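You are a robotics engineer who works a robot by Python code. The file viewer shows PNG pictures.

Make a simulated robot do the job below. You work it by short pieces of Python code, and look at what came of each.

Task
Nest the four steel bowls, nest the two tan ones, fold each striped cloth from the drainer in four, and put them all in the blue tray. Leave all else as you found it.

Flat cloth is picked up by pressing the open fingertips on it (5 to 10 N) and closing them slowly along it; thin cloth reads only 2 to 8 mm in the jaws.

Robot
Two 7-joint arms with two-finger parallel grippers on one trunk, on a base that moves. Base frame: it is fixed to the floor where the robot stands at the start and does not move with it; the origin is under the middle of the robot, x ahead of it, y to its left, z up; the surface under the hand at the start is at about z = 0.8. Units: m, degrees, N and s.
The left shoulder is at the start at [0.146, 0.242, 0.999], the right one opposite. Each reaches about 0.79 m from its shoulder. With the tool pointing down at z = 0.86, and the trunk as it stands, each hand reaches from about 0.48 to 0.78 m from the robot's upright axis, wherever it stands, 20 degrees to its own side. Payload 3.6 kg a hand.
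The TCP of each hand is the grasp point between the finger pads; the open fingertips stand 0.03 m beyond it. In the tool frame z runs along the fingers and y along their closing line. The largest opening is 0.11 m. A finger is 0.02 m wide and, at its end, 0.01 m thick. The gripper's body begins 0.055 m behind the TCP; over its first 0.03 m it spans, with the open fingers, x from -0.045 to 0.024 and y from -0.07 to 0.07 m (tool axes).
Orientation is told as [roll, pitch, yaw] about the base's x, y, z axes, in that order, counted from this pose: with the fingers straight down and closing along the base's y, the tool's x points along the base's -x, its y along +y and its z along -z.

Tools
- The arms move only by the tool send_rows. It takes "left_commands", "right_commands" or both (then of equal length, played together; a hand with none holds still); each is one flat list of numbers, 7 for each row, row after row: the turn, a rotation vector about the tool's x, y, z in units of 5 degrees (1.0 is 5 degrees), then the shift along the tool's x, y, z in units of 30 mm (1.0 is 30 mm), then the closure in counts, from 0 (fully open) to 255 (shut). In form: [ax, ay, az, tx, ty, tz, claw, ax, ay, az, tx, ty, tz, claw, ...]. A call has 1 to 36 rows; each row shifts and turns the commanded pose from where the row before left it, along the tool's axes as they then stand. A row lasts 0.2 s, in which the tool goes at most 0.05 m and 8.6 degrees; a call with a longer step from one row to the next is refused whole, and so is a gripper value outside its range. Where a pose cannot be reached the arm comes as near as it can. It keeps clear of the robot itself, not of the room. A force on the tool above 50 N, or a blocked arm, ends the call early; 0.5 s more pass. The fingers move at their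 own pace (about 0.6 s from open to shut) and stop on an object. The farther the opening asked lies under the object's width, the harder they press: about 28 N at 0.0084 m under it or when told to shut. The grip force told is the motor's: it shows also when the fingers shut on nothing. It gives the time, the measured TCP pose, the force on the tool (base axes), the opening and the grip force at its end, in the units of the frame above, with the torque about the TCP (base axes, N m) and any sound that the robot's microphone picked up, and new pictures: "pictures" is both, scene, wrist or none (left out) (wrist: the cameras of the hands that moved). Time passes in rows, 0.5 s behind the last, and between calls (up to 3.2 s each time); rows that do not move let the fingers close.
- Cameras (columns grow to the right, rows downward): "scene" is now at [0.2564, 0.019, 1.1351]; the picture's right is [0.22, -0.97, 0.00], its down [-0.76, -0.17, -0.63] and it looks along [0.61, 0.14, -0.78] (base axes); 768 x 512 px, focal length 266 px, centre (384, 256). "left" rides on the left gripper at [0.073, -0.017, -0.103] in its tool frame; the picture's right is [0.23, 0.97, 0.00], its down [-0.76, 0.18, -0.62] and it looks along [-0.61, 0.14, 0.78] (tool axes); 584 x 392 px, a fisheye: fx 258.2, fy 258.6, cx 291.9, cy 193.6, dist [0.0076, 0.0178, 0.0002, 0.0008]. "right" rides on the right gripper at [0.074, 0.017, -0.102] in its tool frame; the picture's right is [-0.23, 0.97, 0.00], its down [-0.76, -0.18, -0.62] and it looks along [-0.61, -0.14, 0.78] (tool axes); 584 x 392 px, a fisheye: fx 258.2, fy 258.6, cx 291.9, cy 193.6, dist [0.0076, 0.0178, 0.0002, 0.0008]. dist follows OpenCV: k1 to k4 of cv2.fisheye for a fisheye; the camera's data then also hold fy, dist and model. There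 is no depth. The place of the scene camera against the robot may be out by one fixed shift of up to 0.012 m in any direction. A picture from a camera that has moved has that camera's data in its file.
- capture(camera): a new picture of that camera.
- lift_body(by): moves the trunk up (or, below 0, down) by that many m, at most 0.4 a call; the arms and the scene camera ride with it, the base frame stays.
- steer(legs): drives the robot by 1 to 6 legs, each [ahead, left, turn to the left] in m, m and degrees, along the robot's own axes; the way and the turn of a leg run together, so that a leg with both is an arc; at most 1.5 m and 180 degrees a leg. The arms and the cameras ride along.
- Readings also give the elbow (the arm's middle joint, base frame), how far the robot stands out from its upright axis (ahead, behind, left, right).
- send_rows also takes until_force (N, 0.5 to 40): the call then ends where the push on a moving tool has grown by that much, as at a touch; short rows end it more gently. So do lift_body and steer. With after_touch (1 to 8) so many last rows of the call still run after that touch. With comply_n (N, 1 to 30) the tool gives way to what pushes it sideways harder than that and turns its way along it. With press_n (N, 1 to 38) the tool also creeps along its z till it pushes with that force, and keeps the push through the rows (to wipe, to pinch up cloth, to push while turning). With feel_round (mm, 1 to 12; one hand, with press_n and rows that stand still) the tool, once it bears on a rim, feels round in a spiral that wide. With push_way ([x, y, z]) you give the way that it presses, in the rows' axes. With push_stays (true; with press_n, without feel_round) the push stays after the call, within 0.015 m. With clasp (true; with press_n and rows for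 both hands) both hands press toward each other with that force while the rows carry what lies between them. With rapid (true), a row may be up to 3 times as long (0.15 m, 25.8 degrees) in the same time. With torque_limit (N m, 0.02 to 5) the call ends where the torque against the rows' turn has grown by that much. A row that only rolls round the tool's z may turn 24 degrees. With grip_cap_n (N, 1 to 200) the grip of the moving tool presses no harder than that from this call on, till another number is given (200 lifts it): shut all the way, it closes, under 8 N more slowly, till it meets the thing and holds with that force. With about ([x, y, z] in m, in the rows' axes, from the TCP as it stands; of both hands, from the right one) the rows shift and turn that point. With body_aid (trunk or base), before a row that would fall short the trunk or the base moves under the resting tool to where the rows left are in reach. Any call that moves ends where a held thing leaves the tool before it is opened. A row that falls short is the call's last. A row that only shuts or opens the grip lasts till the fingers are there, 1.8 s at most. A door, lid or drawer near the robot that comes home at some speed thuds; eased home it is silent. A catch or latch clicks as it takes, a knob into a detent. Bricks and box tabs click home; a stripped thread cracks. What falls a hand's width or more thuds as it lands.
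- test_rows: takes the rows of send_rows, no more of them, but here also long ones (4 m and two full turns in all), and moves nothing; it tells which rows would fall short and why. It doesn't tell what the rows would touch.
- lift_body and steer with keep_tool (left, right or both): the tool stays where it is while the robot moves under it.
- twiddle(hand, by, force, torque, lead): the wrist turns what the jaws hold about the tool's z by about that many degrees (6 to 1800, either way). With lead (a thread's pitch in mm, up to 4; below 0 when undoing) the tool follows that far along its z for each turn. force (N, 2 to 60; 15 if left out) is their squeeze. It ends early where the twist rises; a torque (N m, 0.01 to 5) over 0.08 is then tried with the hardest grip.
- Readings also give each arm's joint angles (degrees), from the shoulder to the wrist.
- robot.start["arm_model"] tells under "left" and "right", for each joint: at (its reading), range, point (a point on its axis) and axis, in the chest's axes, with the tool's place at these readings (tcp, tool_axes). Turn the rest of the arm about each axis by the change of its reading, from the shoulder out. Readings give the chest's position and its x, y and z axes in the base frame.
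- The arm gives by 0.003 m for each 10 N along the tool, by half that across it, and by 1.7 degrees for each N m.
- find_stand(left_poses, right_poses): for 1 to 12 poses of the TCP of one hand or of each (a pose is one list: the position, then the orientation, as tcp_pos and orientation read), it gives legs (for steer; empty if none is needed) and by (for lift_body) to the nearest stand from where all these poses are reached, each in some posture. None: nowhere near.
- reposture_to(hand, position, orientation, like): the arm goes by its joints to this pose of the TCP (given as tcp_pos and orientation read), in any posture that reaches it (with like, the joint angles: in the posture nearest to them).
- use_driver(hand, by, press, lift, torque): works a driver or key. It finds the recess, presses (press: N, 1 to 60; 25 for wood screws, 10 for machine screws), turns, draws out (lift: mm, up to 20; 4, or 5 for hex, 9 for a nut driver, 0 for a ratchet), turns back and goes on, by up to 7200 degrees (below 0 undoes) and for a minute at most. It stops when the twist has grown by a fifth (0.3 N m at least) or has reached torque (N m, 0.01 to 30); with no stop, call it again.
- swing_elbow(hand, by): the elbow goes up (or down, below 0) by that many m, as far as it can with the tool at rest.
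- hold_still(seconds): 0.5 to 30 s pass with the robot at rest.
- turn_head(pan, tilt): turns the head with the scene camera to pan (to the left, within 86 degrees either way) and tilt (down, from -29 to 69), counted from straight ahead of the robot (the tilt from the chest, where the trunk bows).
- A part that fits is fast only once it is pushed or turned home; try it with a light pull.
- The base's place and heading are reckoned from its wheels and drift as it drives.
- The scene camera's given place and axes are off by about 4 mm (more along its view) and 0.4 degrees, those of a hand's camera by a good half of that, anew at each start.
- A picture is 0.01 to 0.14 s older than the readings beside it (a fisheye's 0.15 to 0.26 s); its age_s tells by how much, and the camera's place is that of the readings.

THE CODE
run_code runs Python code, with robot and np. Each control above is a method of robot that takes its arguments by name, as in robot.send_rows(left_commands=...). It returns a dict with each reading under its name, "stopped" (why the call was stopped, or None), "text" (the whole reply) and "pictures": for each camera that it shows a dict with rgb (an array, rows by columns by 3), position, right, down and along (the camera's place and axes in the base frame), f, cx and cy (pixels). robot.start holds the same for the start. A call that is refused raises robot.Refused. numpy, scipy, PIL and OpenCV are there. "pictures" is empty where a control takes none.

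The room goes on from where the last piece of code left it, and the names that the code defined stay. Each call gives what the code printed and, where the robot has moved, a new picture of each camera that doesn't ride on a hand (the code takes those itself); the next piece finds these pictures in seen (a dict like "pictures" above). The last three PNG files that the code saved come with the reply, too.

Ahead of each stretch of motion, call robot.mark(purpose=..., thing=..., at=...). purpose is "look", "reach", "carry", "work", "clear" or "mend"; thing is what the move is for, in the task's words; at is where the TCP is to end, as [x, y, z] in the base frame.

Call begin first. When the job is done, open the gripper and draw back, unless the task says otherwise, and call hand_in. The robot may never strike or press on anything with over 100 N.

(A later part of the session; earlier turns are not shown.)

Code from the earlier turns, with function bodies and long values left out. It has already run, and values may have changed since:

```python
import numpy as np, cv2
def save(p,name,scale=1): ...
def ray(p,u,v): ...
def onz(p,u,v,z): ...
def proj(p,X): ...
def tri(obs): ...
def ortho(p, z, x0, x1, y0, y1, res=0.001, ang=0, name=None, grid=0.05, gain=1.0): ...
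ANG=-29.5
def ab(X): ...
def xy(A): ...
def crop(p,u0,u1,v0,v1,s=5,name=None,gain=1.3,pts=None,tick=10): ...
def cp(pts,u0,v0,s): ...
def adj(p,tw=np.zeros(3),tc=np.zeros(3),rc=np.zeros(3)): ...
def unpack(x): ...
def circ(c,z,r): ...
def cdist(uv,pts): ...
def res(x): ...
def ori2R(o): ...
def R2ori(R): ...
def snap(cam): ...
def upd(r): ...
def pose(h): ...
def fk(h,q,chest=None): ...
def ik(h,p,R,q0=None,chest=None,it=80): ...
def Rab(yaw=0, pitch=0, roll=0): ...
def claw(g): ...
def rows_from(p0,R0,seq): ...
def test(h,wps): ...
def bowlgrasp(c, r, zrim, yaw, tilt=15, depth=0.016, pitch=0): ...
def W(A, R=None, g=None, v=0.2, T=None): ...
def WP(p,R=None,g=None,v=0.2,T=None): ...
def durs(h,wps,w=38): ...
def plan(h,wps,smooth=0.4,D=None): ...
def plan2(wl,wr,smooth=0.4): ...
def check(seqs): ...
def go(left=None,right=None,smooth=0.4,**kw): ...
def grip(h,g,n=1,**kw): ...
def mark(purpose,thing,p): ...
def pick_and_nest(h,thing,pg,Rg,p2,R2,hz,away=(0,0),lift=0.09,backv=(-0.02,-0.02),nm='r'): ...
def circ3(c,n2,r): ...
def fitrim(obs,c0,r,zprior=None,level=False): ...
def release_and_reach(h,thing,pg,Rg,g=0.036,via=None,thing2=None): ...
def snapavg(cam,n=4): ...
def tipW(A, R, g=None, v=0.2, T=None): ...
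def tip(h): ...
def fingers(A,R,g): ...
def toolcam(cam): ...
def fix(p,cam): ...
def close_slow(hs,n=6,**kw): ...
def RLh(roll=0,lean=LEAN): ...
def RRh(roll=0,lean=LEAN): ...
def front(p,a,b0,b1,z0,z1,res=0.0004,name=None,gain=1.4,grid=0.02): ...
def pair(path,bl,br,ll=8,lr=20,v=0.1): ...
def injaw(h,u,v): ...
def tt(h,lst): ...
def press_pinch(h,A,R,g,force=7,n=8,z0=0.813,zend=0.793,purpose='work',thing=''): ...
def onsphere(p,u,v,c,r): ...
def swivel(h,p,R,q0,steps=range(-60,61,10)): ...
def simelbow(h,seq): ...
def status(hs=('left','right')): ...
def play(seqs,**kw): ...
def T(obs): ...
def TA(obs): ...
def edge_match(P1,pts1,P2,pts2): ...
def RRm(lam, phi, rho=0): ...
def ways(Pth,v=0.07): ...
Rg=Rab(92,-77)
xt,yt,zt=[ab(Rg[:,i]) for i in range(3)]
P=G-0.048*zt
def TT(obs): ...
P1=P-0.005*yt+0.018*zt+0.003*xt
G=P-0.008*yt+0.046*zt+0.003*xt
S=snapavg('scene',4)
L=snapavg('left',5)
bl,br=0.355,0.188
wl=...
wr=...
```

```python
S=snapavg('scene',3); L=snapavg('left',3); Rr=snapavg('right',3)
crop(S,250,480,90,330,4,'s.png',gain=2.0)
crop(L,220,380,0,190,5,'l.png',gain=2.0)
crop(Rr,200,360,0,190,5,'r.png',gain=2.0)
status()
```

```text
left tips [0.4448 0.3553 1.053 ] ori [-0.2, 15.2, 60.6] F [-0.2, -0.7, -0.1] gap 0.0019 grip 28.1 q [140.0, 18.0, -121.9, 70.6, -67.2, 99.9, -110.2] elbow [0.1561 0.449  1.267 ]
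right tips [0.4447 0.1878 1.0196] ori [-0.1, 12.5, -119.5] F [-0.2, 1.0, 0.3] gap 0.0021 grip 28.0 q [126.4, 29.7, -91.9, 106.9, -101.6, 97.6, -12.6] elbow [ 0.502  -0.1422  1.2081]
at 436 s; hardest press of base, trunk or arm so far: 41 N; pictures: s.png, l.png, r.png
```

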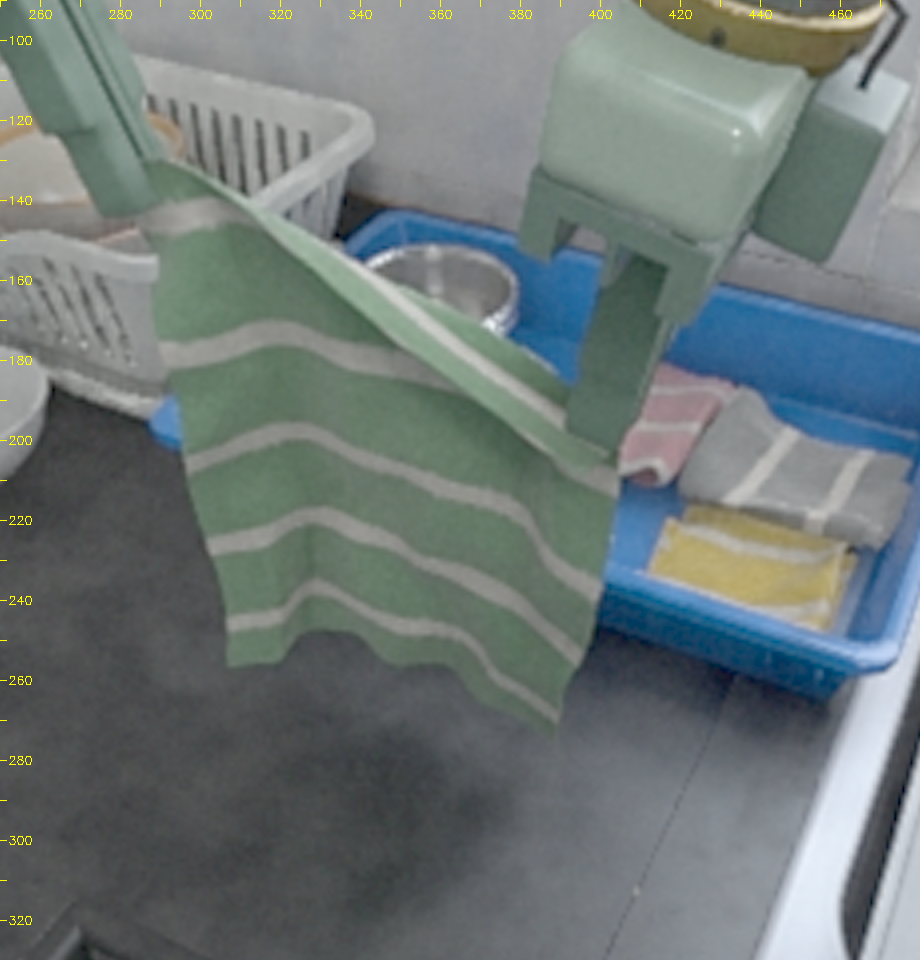

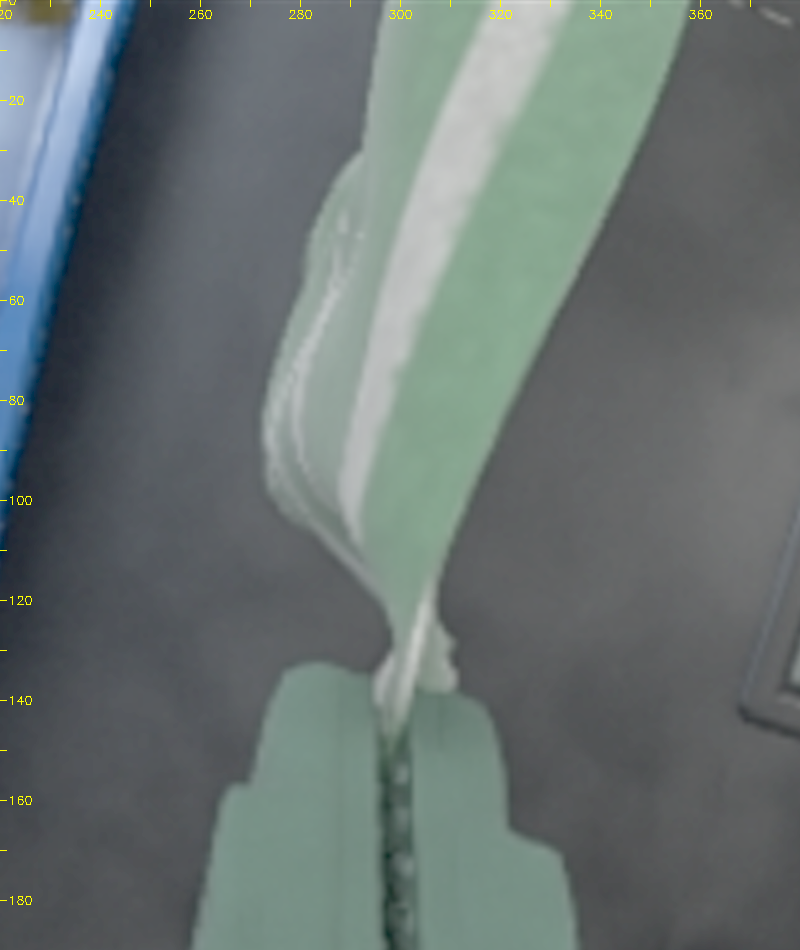

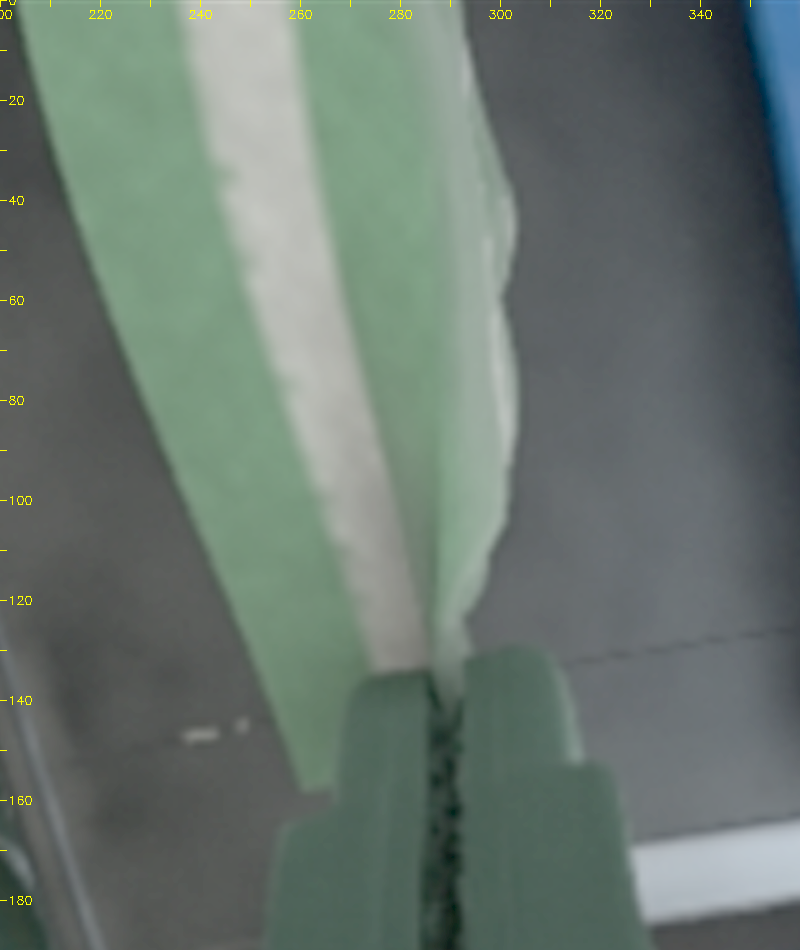

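```python
def ona(p,u,v,a):
    p0=ab(p['position']); q=ab(onz(p,u,v,0.8)); t=(a-p0[0])/(q[0]-p0[0]); return p0+t*(q-p0)
for nm,(u,v) in (('s1L',(286,146)),('s2L',(290,179)),('s2R',(404,210)),('s3L',(297,206)),('s3R',(400,239)),('cL',(307,256.5)),('cR',(389,275)),('mid',(355,256)),('pleat',(332,247))):
    print(nm,[np.round(ona(S,u,v,a)[1:],3).tolist() for a in (0.425,0.435,0.445,0.455)])
TA([(S,307,256.5),(L,311,137)]);TA([(S,332,247),(L,273,88)])
print(np.round(injaw('right',260,158),4))
```

```text
s1L [[0.342, 1.063], [0.353, 1.056], [0.363, 1.049], [0.373, 1.042]]
s2L [[0.354, 1.01], [0.365, 1.001], [0.376, 0.992], [0.386, 0.983]]
s2R [[0.173, 1.012], [0.177, 1.003], [0.18, 0.994], [0.184, 0.985]]
s3L [[0.358, 0.958], [0.369, 0.947], [0.38, 0.936], [0.39, 0.925]]
s3R [[0.176, 0.957], [0.18, 0.946], [0.184, 0.935], [0.187, 0.924]]
cL [[0.376, 0.822], [0.388, 0.806], [0.399, 0.789], [0.411, 0.773]]
cR [[0.193, 0.86], [0.198, 0.845], [0.202, 0.83], [0.206, 0.815]]
mid [[0.259, 0.88], [0.266, 0.866], [0.272, 0.852], [0.279, 0.838]]
pleat [[0.305, 0.882], [0.314, 0.868], [0.323, 0.854], [0.332, 0.84]]
[0.4078 0.3706 0.8431] [[-5.5, -0.0], [-2.7, -6.7]]
[0.4631 0.3293 0.8356] [[3.4, -0.8], [2.5, 4.4]]
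[ 0.01   -0.0151  0.0077]
at 436 s; hardest press of base, trunk or arm so far: 41 N; pictures: none, as the robot has not moved
```

```python
bl,br=0.357,0.186
def ways2(Pth,v=0.07):
    return ([tipW((a,bl,z),RLh(ro,15),None,v=v) for a,z,ro,dz,da in Pth],[tipW((a+da,br,z+dz),RRh(ro,12),None,v=v) for a,z,ro,dz,da in Pth])
LP=[(0.385,1.048,0,-0.033,0),(0.338,1.030,3,-0.033,0),(0.347,1.008,5,-0.033,0),(0.415,0.952,8,-0.032,-0.003),(0.474,0.903,10,-0.031,-0.005)]
wl,wr=ways2(LP)
mark('work','green striped cloth',xy((0.474,bl,0.903)))
r=go(left=wl,right=wr)
S=snapavg('scene',3); L=snapavg('left',4); Rr=snapavg('right',4)
crop(S,240,460,170,370,5,'s.png',gain=2.2)
crop(L,230,480,0,220,4,'l.png',gain=2.2)
crop(Rr,110,360,0,220,4,'r.png',gain=2.2)
```

```text
left tips [0.4736 0.3564 0.9019] ori [-10.1, 14.8, 57.8] F [-1.3, -1.3, -0.2] gap 0.0019 grip 28.3 q [122.7, 23.9, -118.1, 82.3, -76.2, 69.9, -94.0] elbow [0.1669 0.4908 1.1829]
right tips [0.4694 0.1852 0.8722] ori [10.0, 11.6, -117.4] F [0.3, 1.3, 0.5] gap 0.0021 grip 28.2 q [115.0, 28.8, -105.7, 114.6, -123.2, 83.1, 2.5] elbow [ 0.5167 -0.1294  1.1489]
  rows 24 err [-0.0005 -0.0003 -0.001 ] 0.3 chest [0.0845, -0.0001, 1.1034]
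  rows 24 err [ 0.0001 -0.0008  0.0002] 0.3 chest [0.0845, -0.0001, 1.1034]
at 441 s; hardest press of base, trunk or arm so far: 41 N; pictures: scene, s.png, l.png, r.png
```

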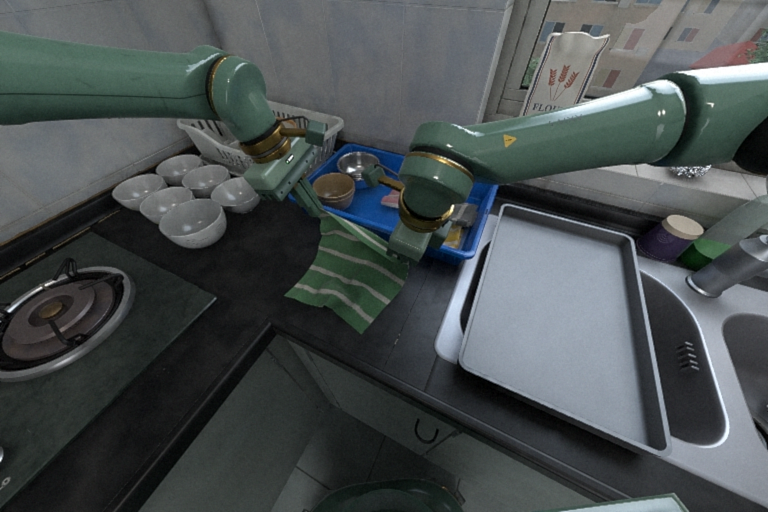

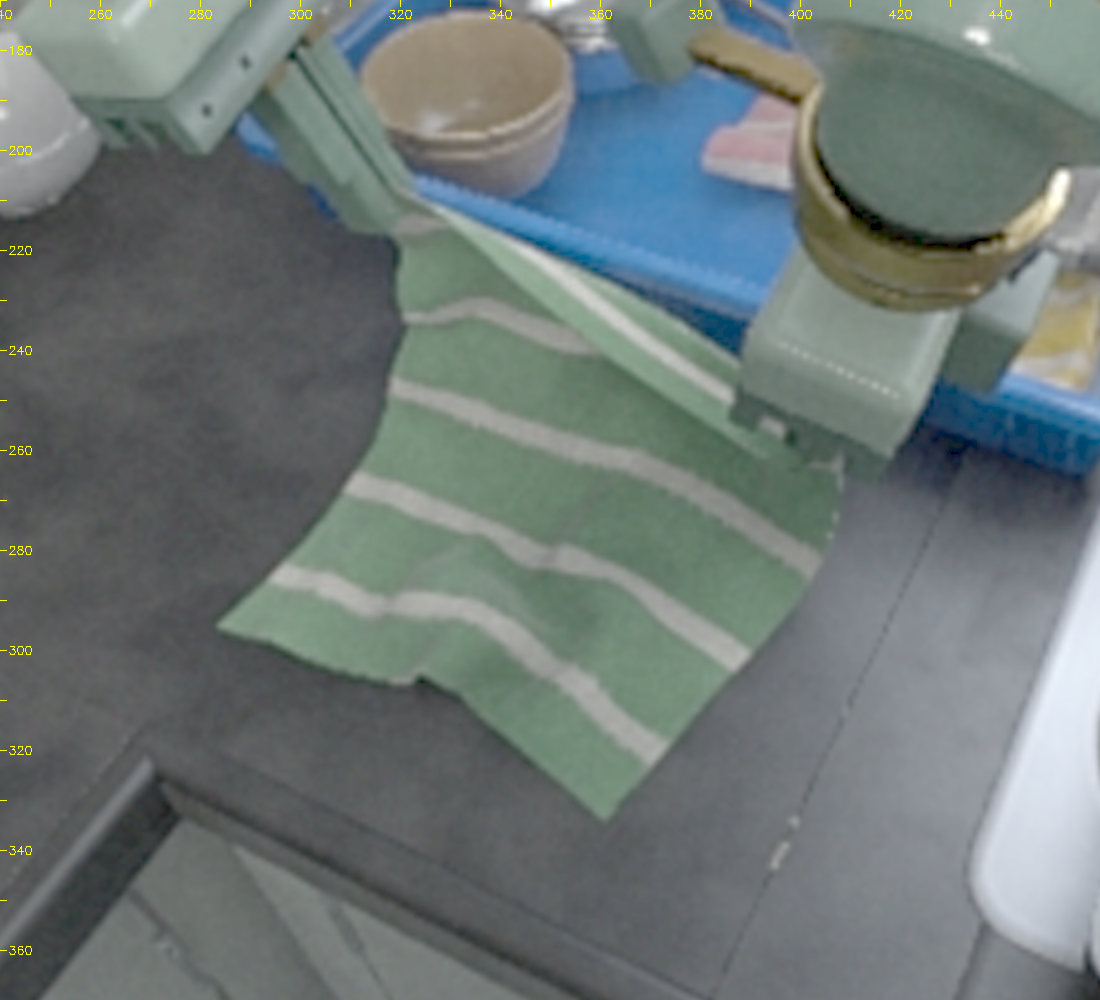

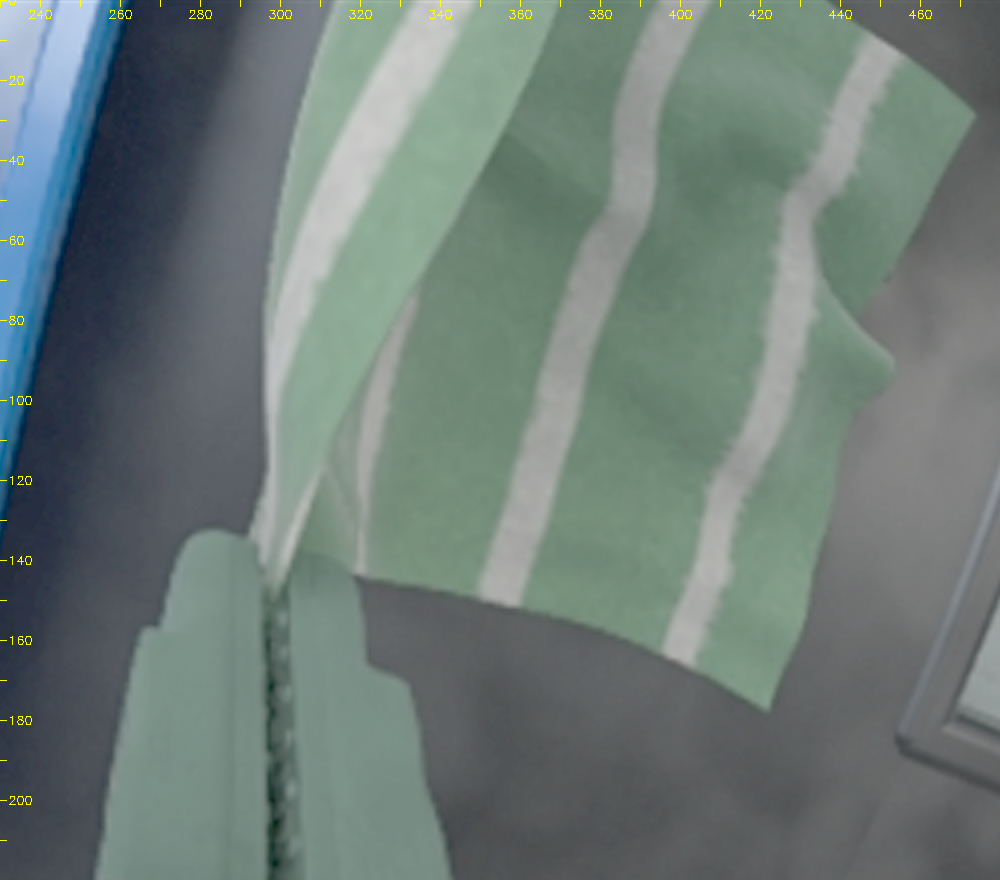

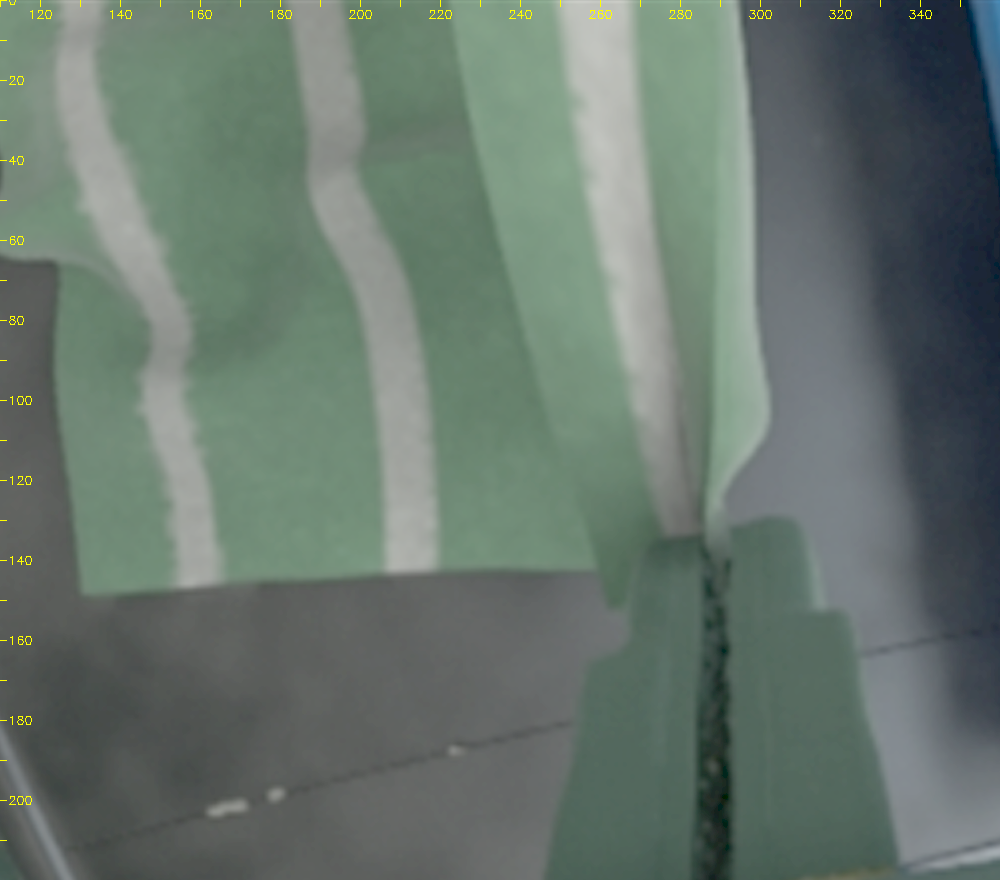

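```python
for nm,p,u,v in (('L',L,422,177.5),('R',Rr,130,149),('R-byL',L,473.5,28.5),('S-L',S,283,295),('S-R',S,361,334),('Redge',Rr,258,142.5),('Ledge',L,320,143.5),('s4L',L,355,151),('s4R',Rr,213,143),('s5L',L,400,165),('s5R',Rr,159.5,146.5),('edgeL',L,440,110),('edgeR',Rr,124,70)):
    print(nm,np.round(ab(onz(p,u,v,0.802)),4))
```

```text
L [0.3449 0.371  0.802 ]
R [0.3304 0.2071 0.802 ]
R-byL [0.3356 0.2056 0.802 ]
S-L [0.3384 0.3761 0.802 ]
S-R [0.3303 0.2036 0.802 ]
Redge [0.4455 0.1775 0.802 ]
Ledge [0.4566 0.3661 0.802 ]
s4L [0.4218 0.3644 0.802 ]
s4R [0.4081 0.1879 0.802 ]
s5L [0.3732 0.3653 0.802 ]
s5R [0.36   0.1998 0.802 ]
edgeL [0.35   0.2999 0.802 ]
edgeR [0.3505 0.2749 0.802 ]
at 441 s; hardest press of base, trunk or arm so far: 41 N; pictures: none, as the robot has not moved
```

```python
bl,br=0.357,0.188
wl=[tipW((0.434,bl,0.888),RLh(12,15),None,v=0.06),tipW((0.385,bl,0.856),RLh(14,15),None,v=0.06),tipW((0.364,bl,0.836),RLh(15,15),None,v=0.05),tipW((0.360,bl,0.815),RLh(15,15),None,v=0.04)]
wr=[tipW((0.446,br,0.862),RRh(2,12),None,v=0.06),tipW((0.413,br,0.846),RRh(-8,12),None,v=0.06),tipW((0.394,br,0.833),RRh(-14,12),None,v=0.05),tipW((0.394,br,0.814),RRh(-14,12),None,v=0.04)]
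mark('work','green striped cloth',xy((0.36,bl,0.815)))
r=go(left=wl,right=wr)
S=snapavg('scene',3); L=snapavg('left',4); Rr=snapavg('right',4)
crop(S,240,460,190,390,5,'s.png',gain=2.2)
crop(L,170,420,0,220,4,'l.png',gain=2.0)
crop(Rr,150,430,0,220,4,'r.png',gain=2.0)
```

```text
left tips [0.3599 0.3583 0.8158] ori [-15.6, 14.2, 56.1] F [-0.6, -0.5, 0.0] gap 0.0019 grip 28.4 q [120.2, 42.5, -126.4, 114.2, -96.9, 48.6, -69.9] elbow [0.0844 0.5476 1.1539]
right tips [0.3942 0.1878 0.814 ] ori [-14.2, 11.7, -122.7] F [-0.4, 0.7, -0.3] gap 0.0021 grip 28.1 q [99.8, 29.8, -100.0, 110.5, -109.2, 75.4, -1.2] elbow [ 0.5199 -0.1333  1.0767]
  rows 17 err [0.0005 0.0011 0.0008] 0.5 chest [0.0841, 0.0001, 1.1039]
  rows 17 err [-0.     -0.0003  0.    ] 0.3 chest [0.0841, 0.0001, 1.1039]
at 445 s; hardest press of base, trunk or arm so far: 41 N; pictures: scene, s.png, l.png, r.png
```

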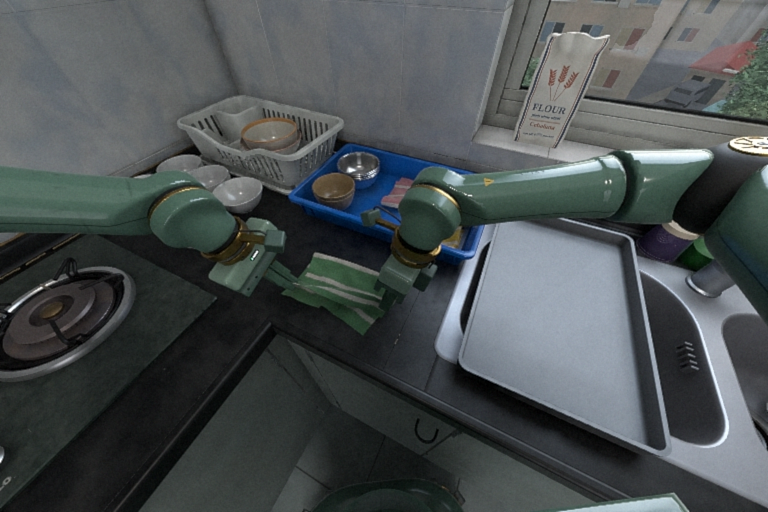

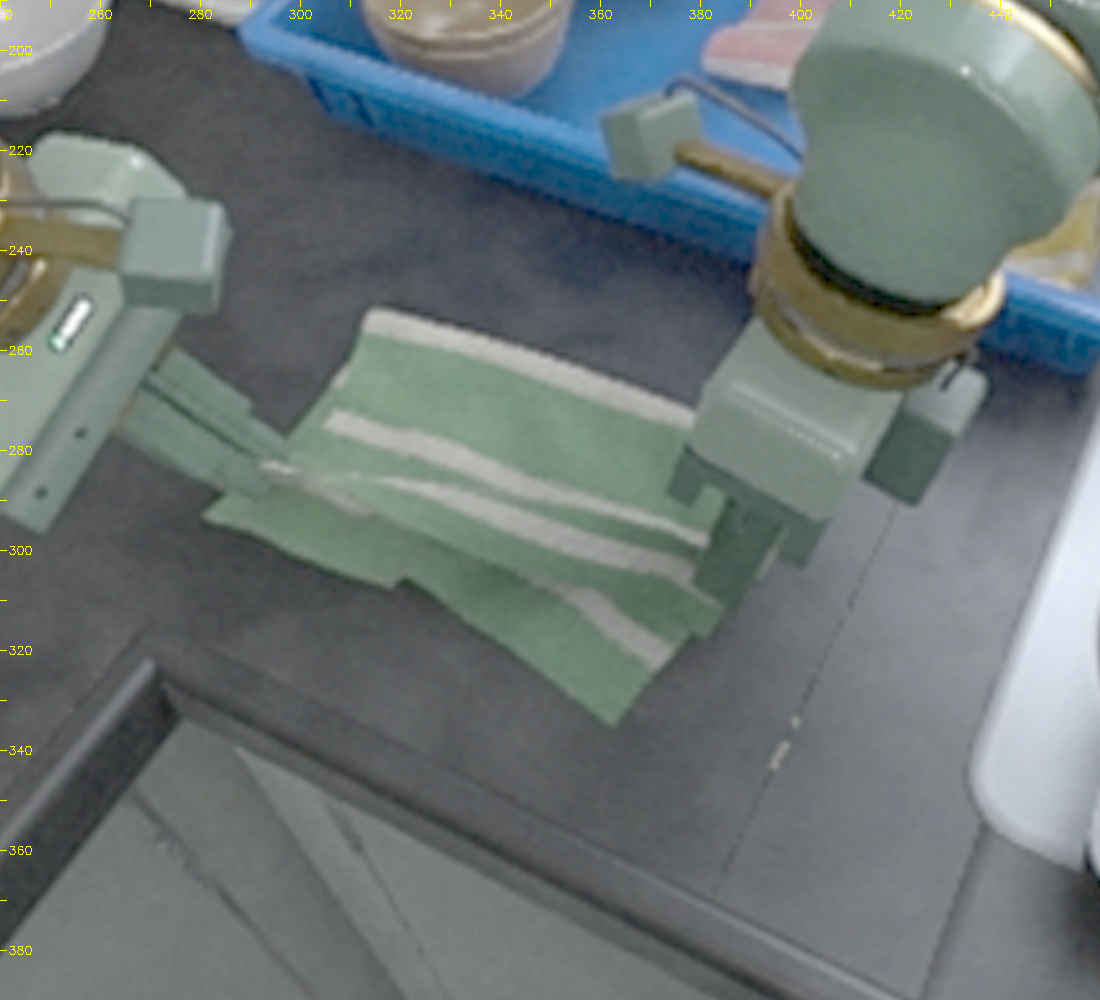

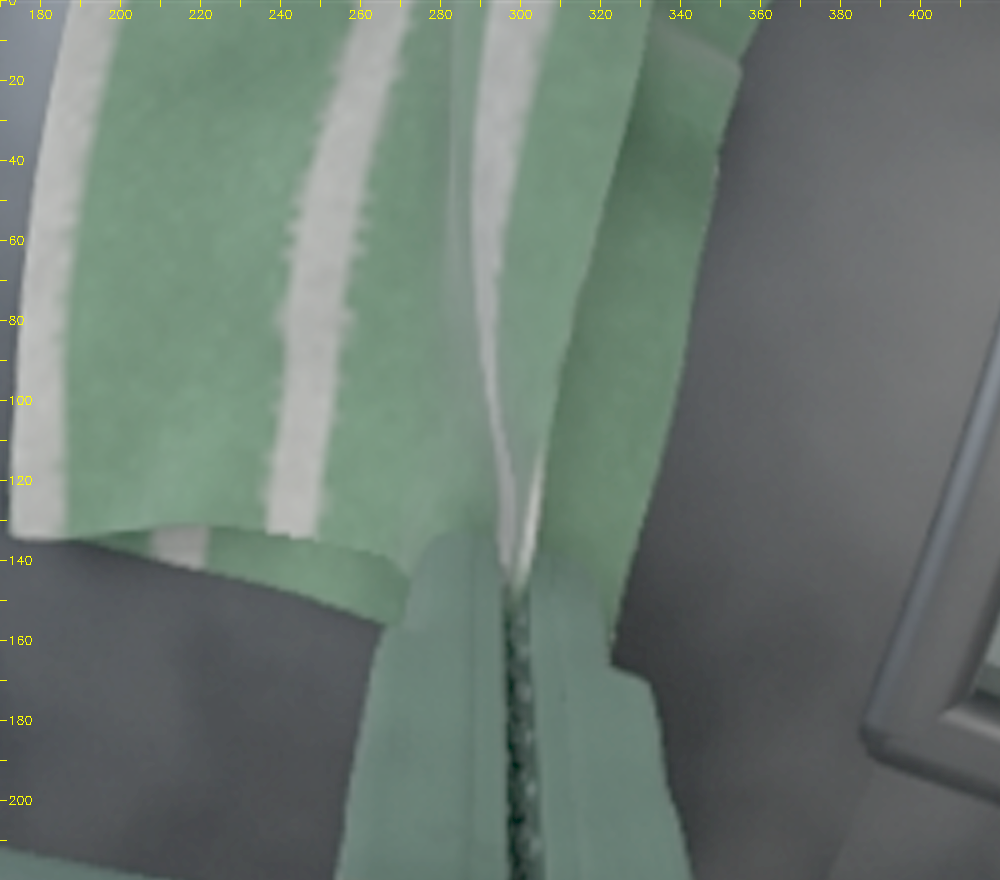

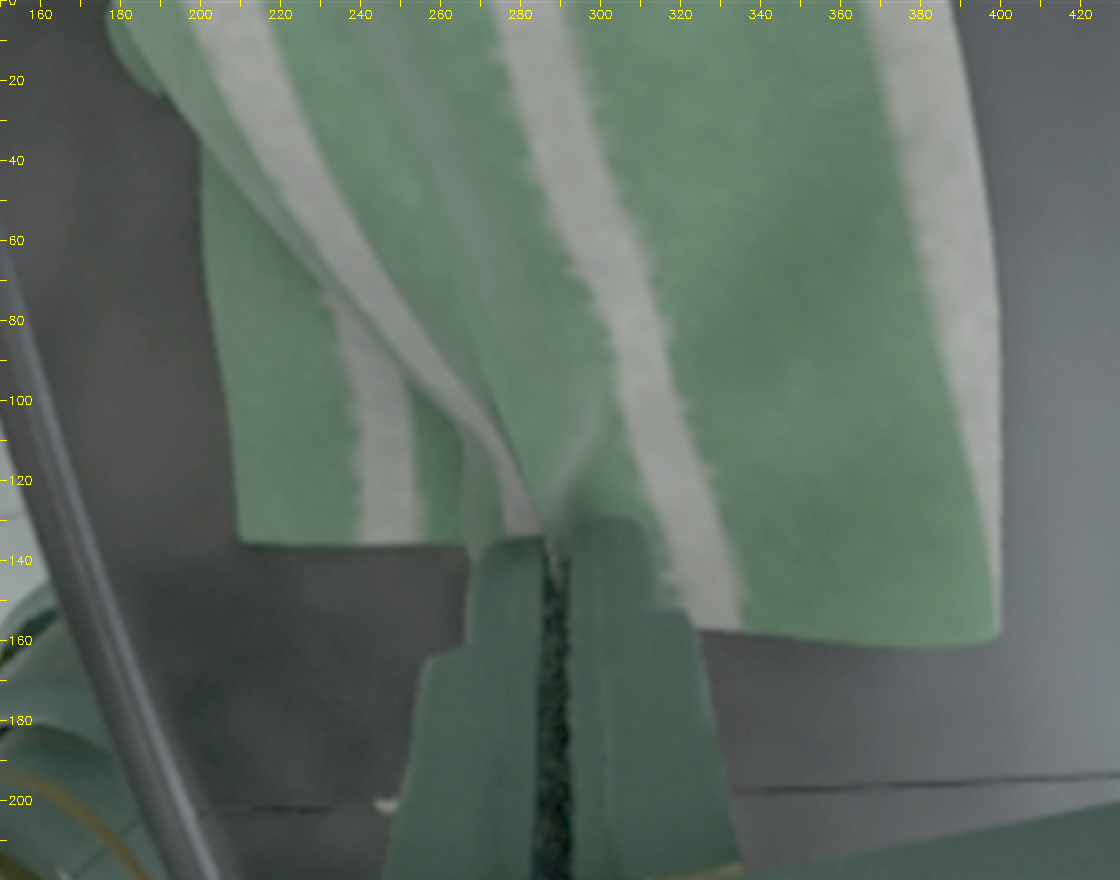

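```python
mark('clear','green striped cloth',xy((0.41,0.42,0.975)))
wl=[tipW((0.359,bl,0.815),RLh(15,15),None,T=0.4),tipW((0.359,bl,0.815),RLh(15,15),0.02,T=0.4),tipW((0.333,bl+0.002,0.826),RLh(15,15),0.02,T=0.6),tipW((0.333,bl+0.012,0.875),RLh(10,18),0.025,T=0.5),tipW((0.41,0.42,0.975),Rab(90,-50),0.03,T=1.8)]
wr=[tipW((0.387,br,0.814),RRh(-14,12),None,T=0.4),tipW((0.385,br,0.814),RRh(-10,12),0.016,T=0.4),tipW((0.352,br,0.816),RRh(-4,12),0.016,T=0.6),tipW((0.348,br,0.872),RRh(0,10),0.025,T=0.5),tipW((0.375,0.262,0.91),Rab(-170),0.06,T=1.8)]
r=go(left=wl,right=wr)
S=snapavg('scene',3); Rr=snapavg('right',4)
crop(S,240,460,190,390,5,'s.png',gain=2.2)
ortho(Rr,0.805,0.30,0.50,0.13,0.41,res=0.0003,ang=ANG,name='o.png',gain=1.7)
```

```text
left tips [0.4097 0.4206 0.9744] ori [-0.2, 49.9, 60.7] F [-0.2, -0.3, 0.1] gap 0.0311 grip 0.1 q [116.6, 34.7, -113.5, 61.1, -57.9, 108.4, -135.2] elbow [0.1265 0.5277 1.1501]
right tips [0.3746 0.262  0.9102] ori [0.1, 0.0, 160.6] F [-0.6, 0.5, 0.0] gap 0.0598 grip 0.0 q [111.4, 5.5, -93.1, 93.5, -115.7, 105.8, 73.5] elbow [ 0.4801 -0.0074  1.1409]
  rows 23 err [-0.0001  0.0007 -0.0006] 0.4 chest [0.0845, 0.0, 1.1033]
  rows 23 err [-0.0003  0.0002  0.0002] 0.1 chest [0.0845, 0.0, 1.1033]
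at 451 s; hardest press of base, trunk or arm so far: 41 N; pictures: scene, s.png, o.png
```

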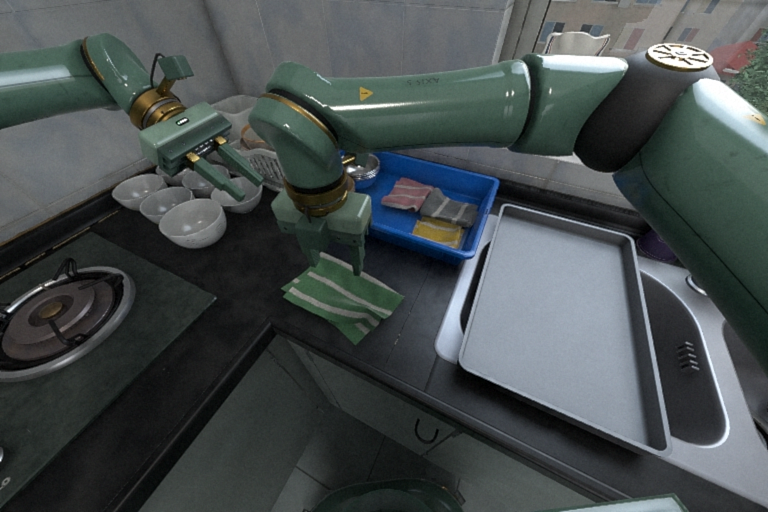

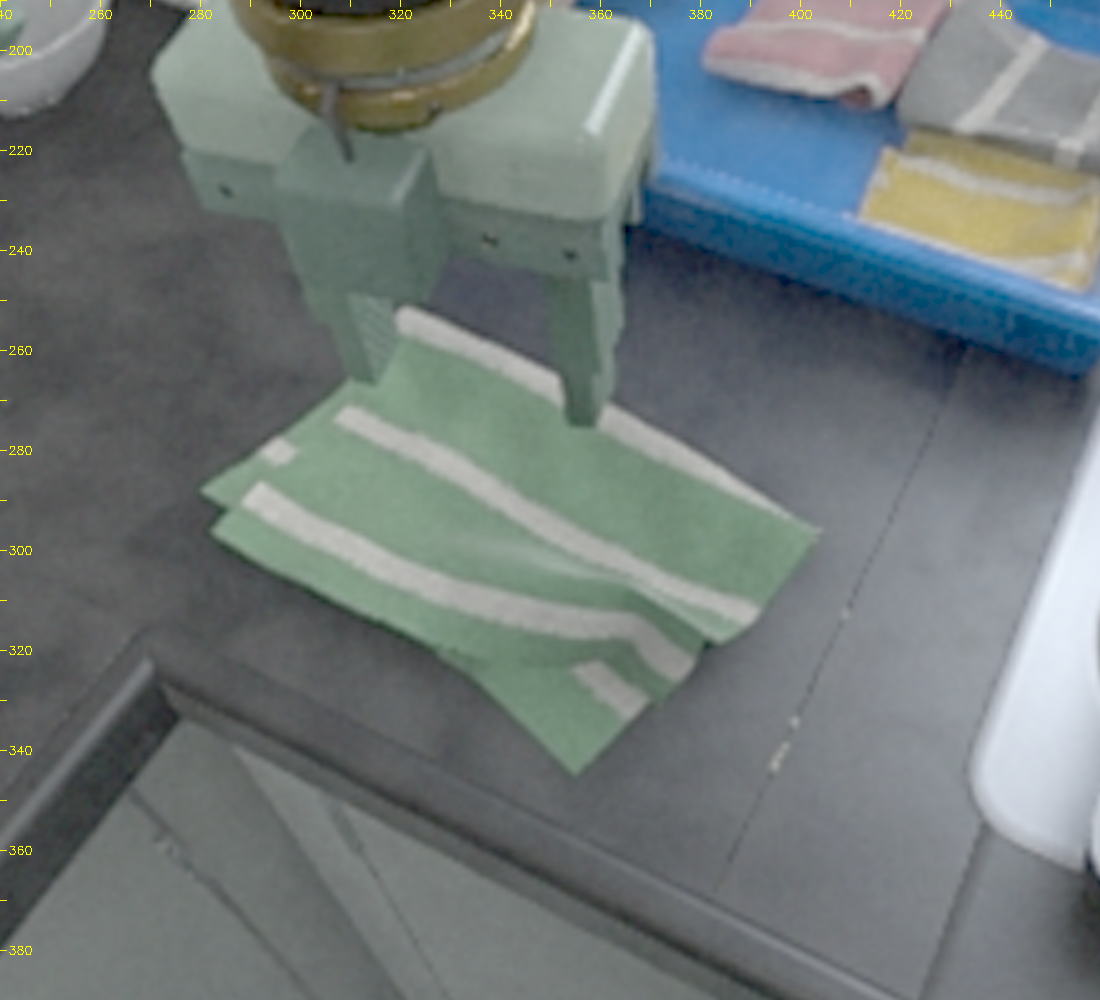

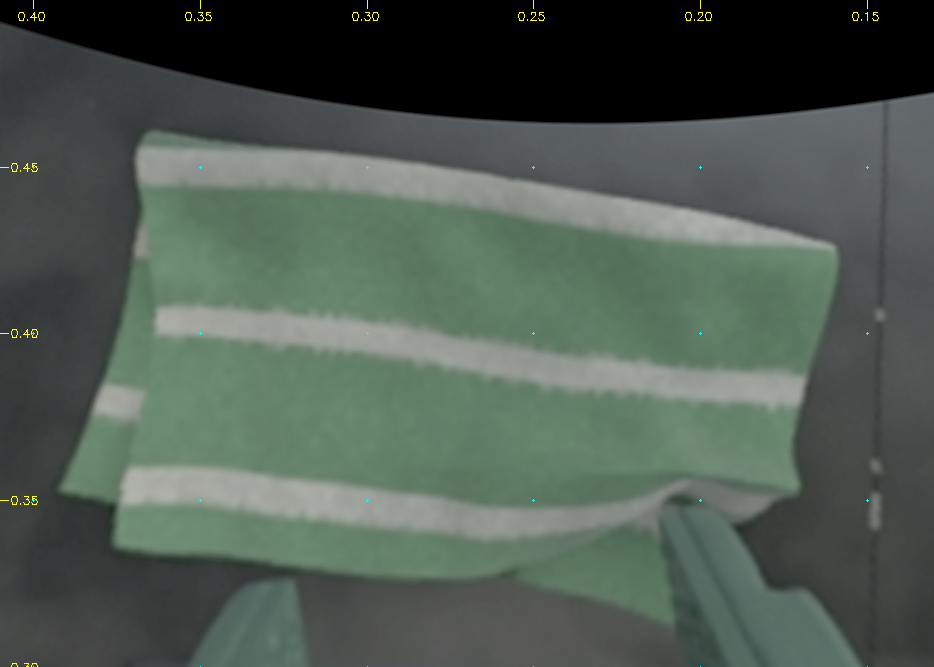

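```python
status()
S=snapavg('scene',6); Rr=snapavg('right',5); L=snapavg('left',5)
crop(S,325,415,285,355,13,'s.png',gain=2.2)
crop(Rr,130,430,0,200,4,'r.png',gain=2.0)
crop(L,230,420,20,230,5,'l.png',gain=2.0)
```

```text
left tips [0.4097 0.4206 0.9744] ori [-0.2, 49.9, 60.7] F [-0.2, -0.3, 0.1] gap 0.0311 grip 0.1 q [116.6, 34.7, -113.5, 61.1, -57.9, 108.4, -135.2] elbow [0.1265 0.5277 1.1501]
right tips [0.3746 0.262  0.9102] ori [0.1, 0.0, 160.6] F [-0.6, 0.5, 0.0] gap 0.0598 grip 0.0 q [111.4, 5.5, -93.1, 93.5, -115.7, 105.8, 73.5] elbow [ 0.4801 -0.0074  1.1409]
at 451 s; hardest press of base, trunk or arm so far: 41 N; pictures: s.png, r.png, l.png
```

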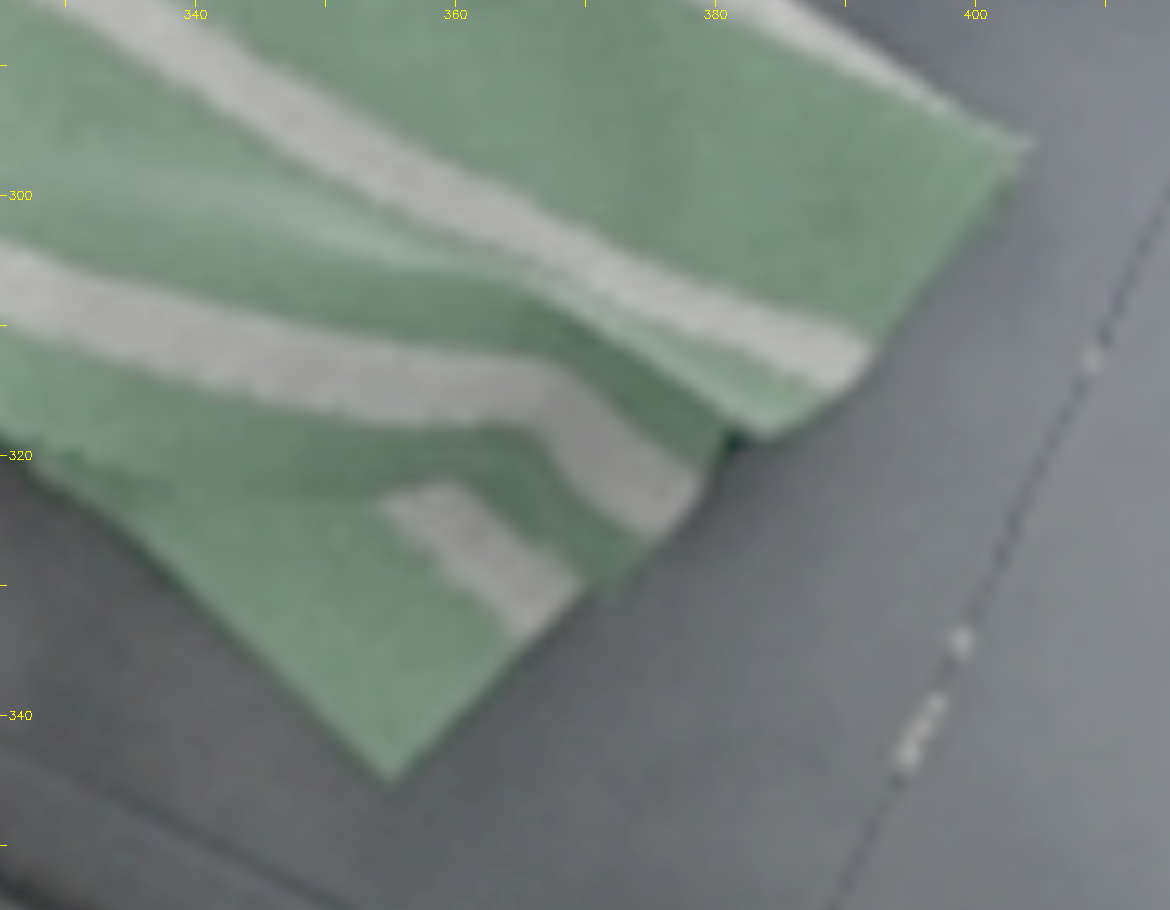

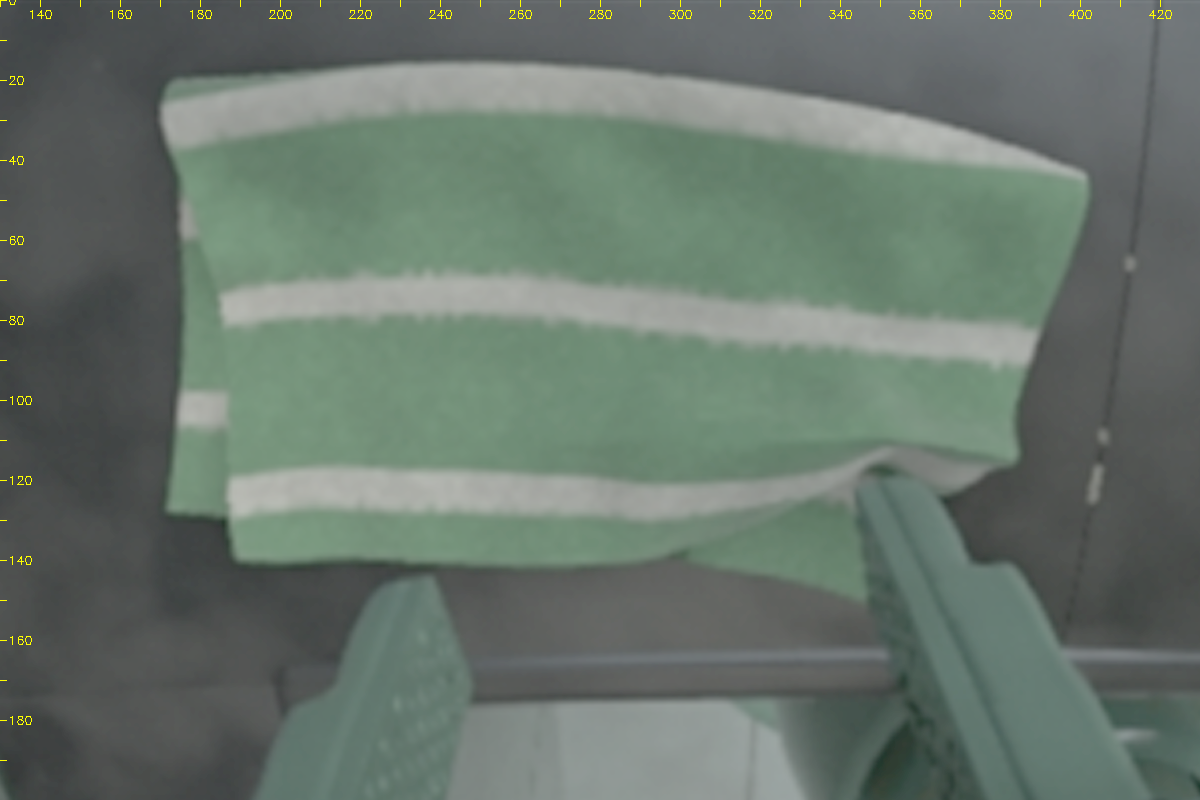

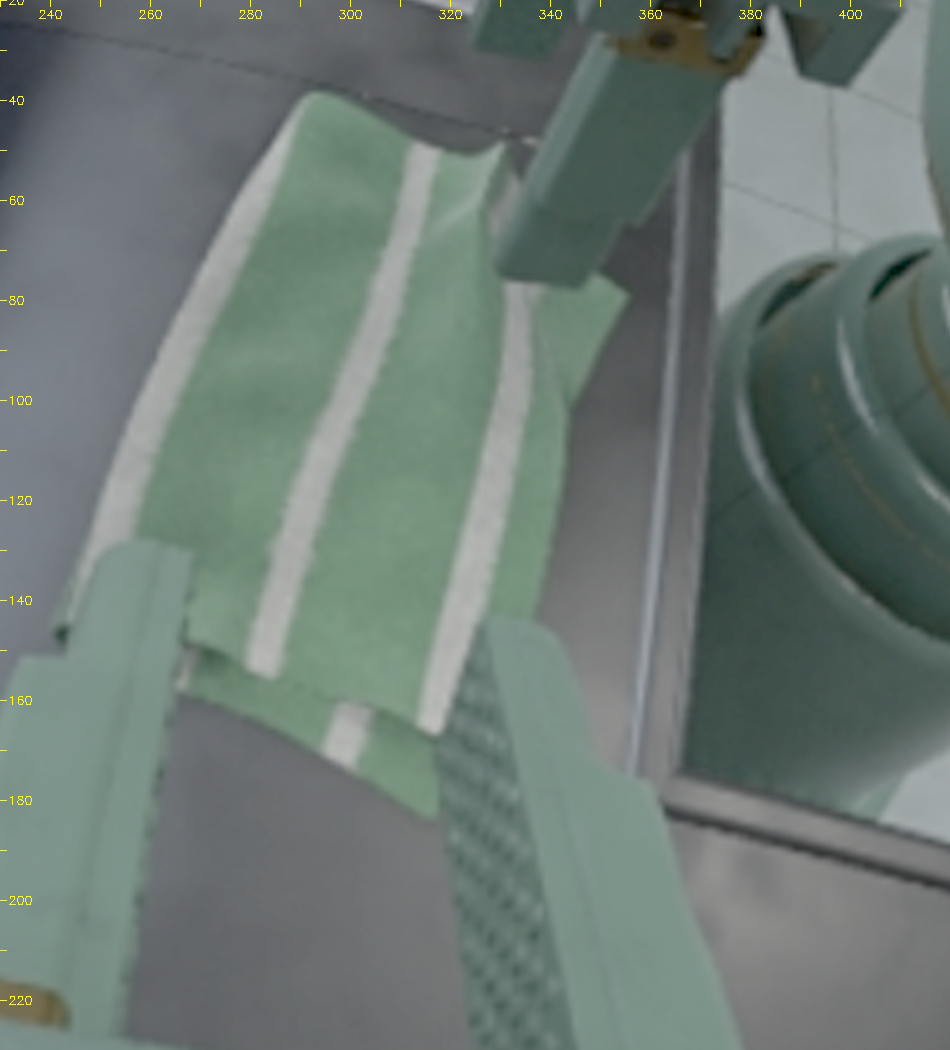

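```python
status()
p=snapavg('scene',4)
crop(p,180,560,180,440,3,'s1.png')
ortho(p,0.805,0.25,0.85,0.0,0.56,res=0.0007,ang=ANG,name='o1.png')
pr=snapavg('right',3)
from PIL import Image
Image.fromarray(np.clip(pr['rgb'],0,255).astype(np.uint8)).resize((1168,784)).save('r1.png')
```

```text
left tips [0.4097 0.4206 0.9744] ori [-0.2, 49.9, 60.7] F [-0.2, -0.3, 0.1] gap 0.0311 grip 0.1 q [116.6, 34.7, -113.5, 61.1, -57.9, 108.4, -135.2] elbow [0.1265 0.5277 1.1501]
right tips [0.3746 0.262  0.9102] ori [0.1, 0.0, 160.6] F [-0.6, 0.5, 0.0] gap 0.0598 grip 0.0 q [111.4, 5.5, -93.1, 93.5, -115.7, 105.8, 73.5] elbow [ 0.4801 -0.0074  1.1409]
at 451 s; hardest press of base, trunk or arm so far: 41 N; pictures: s1.png, o1.png, r1.png
```

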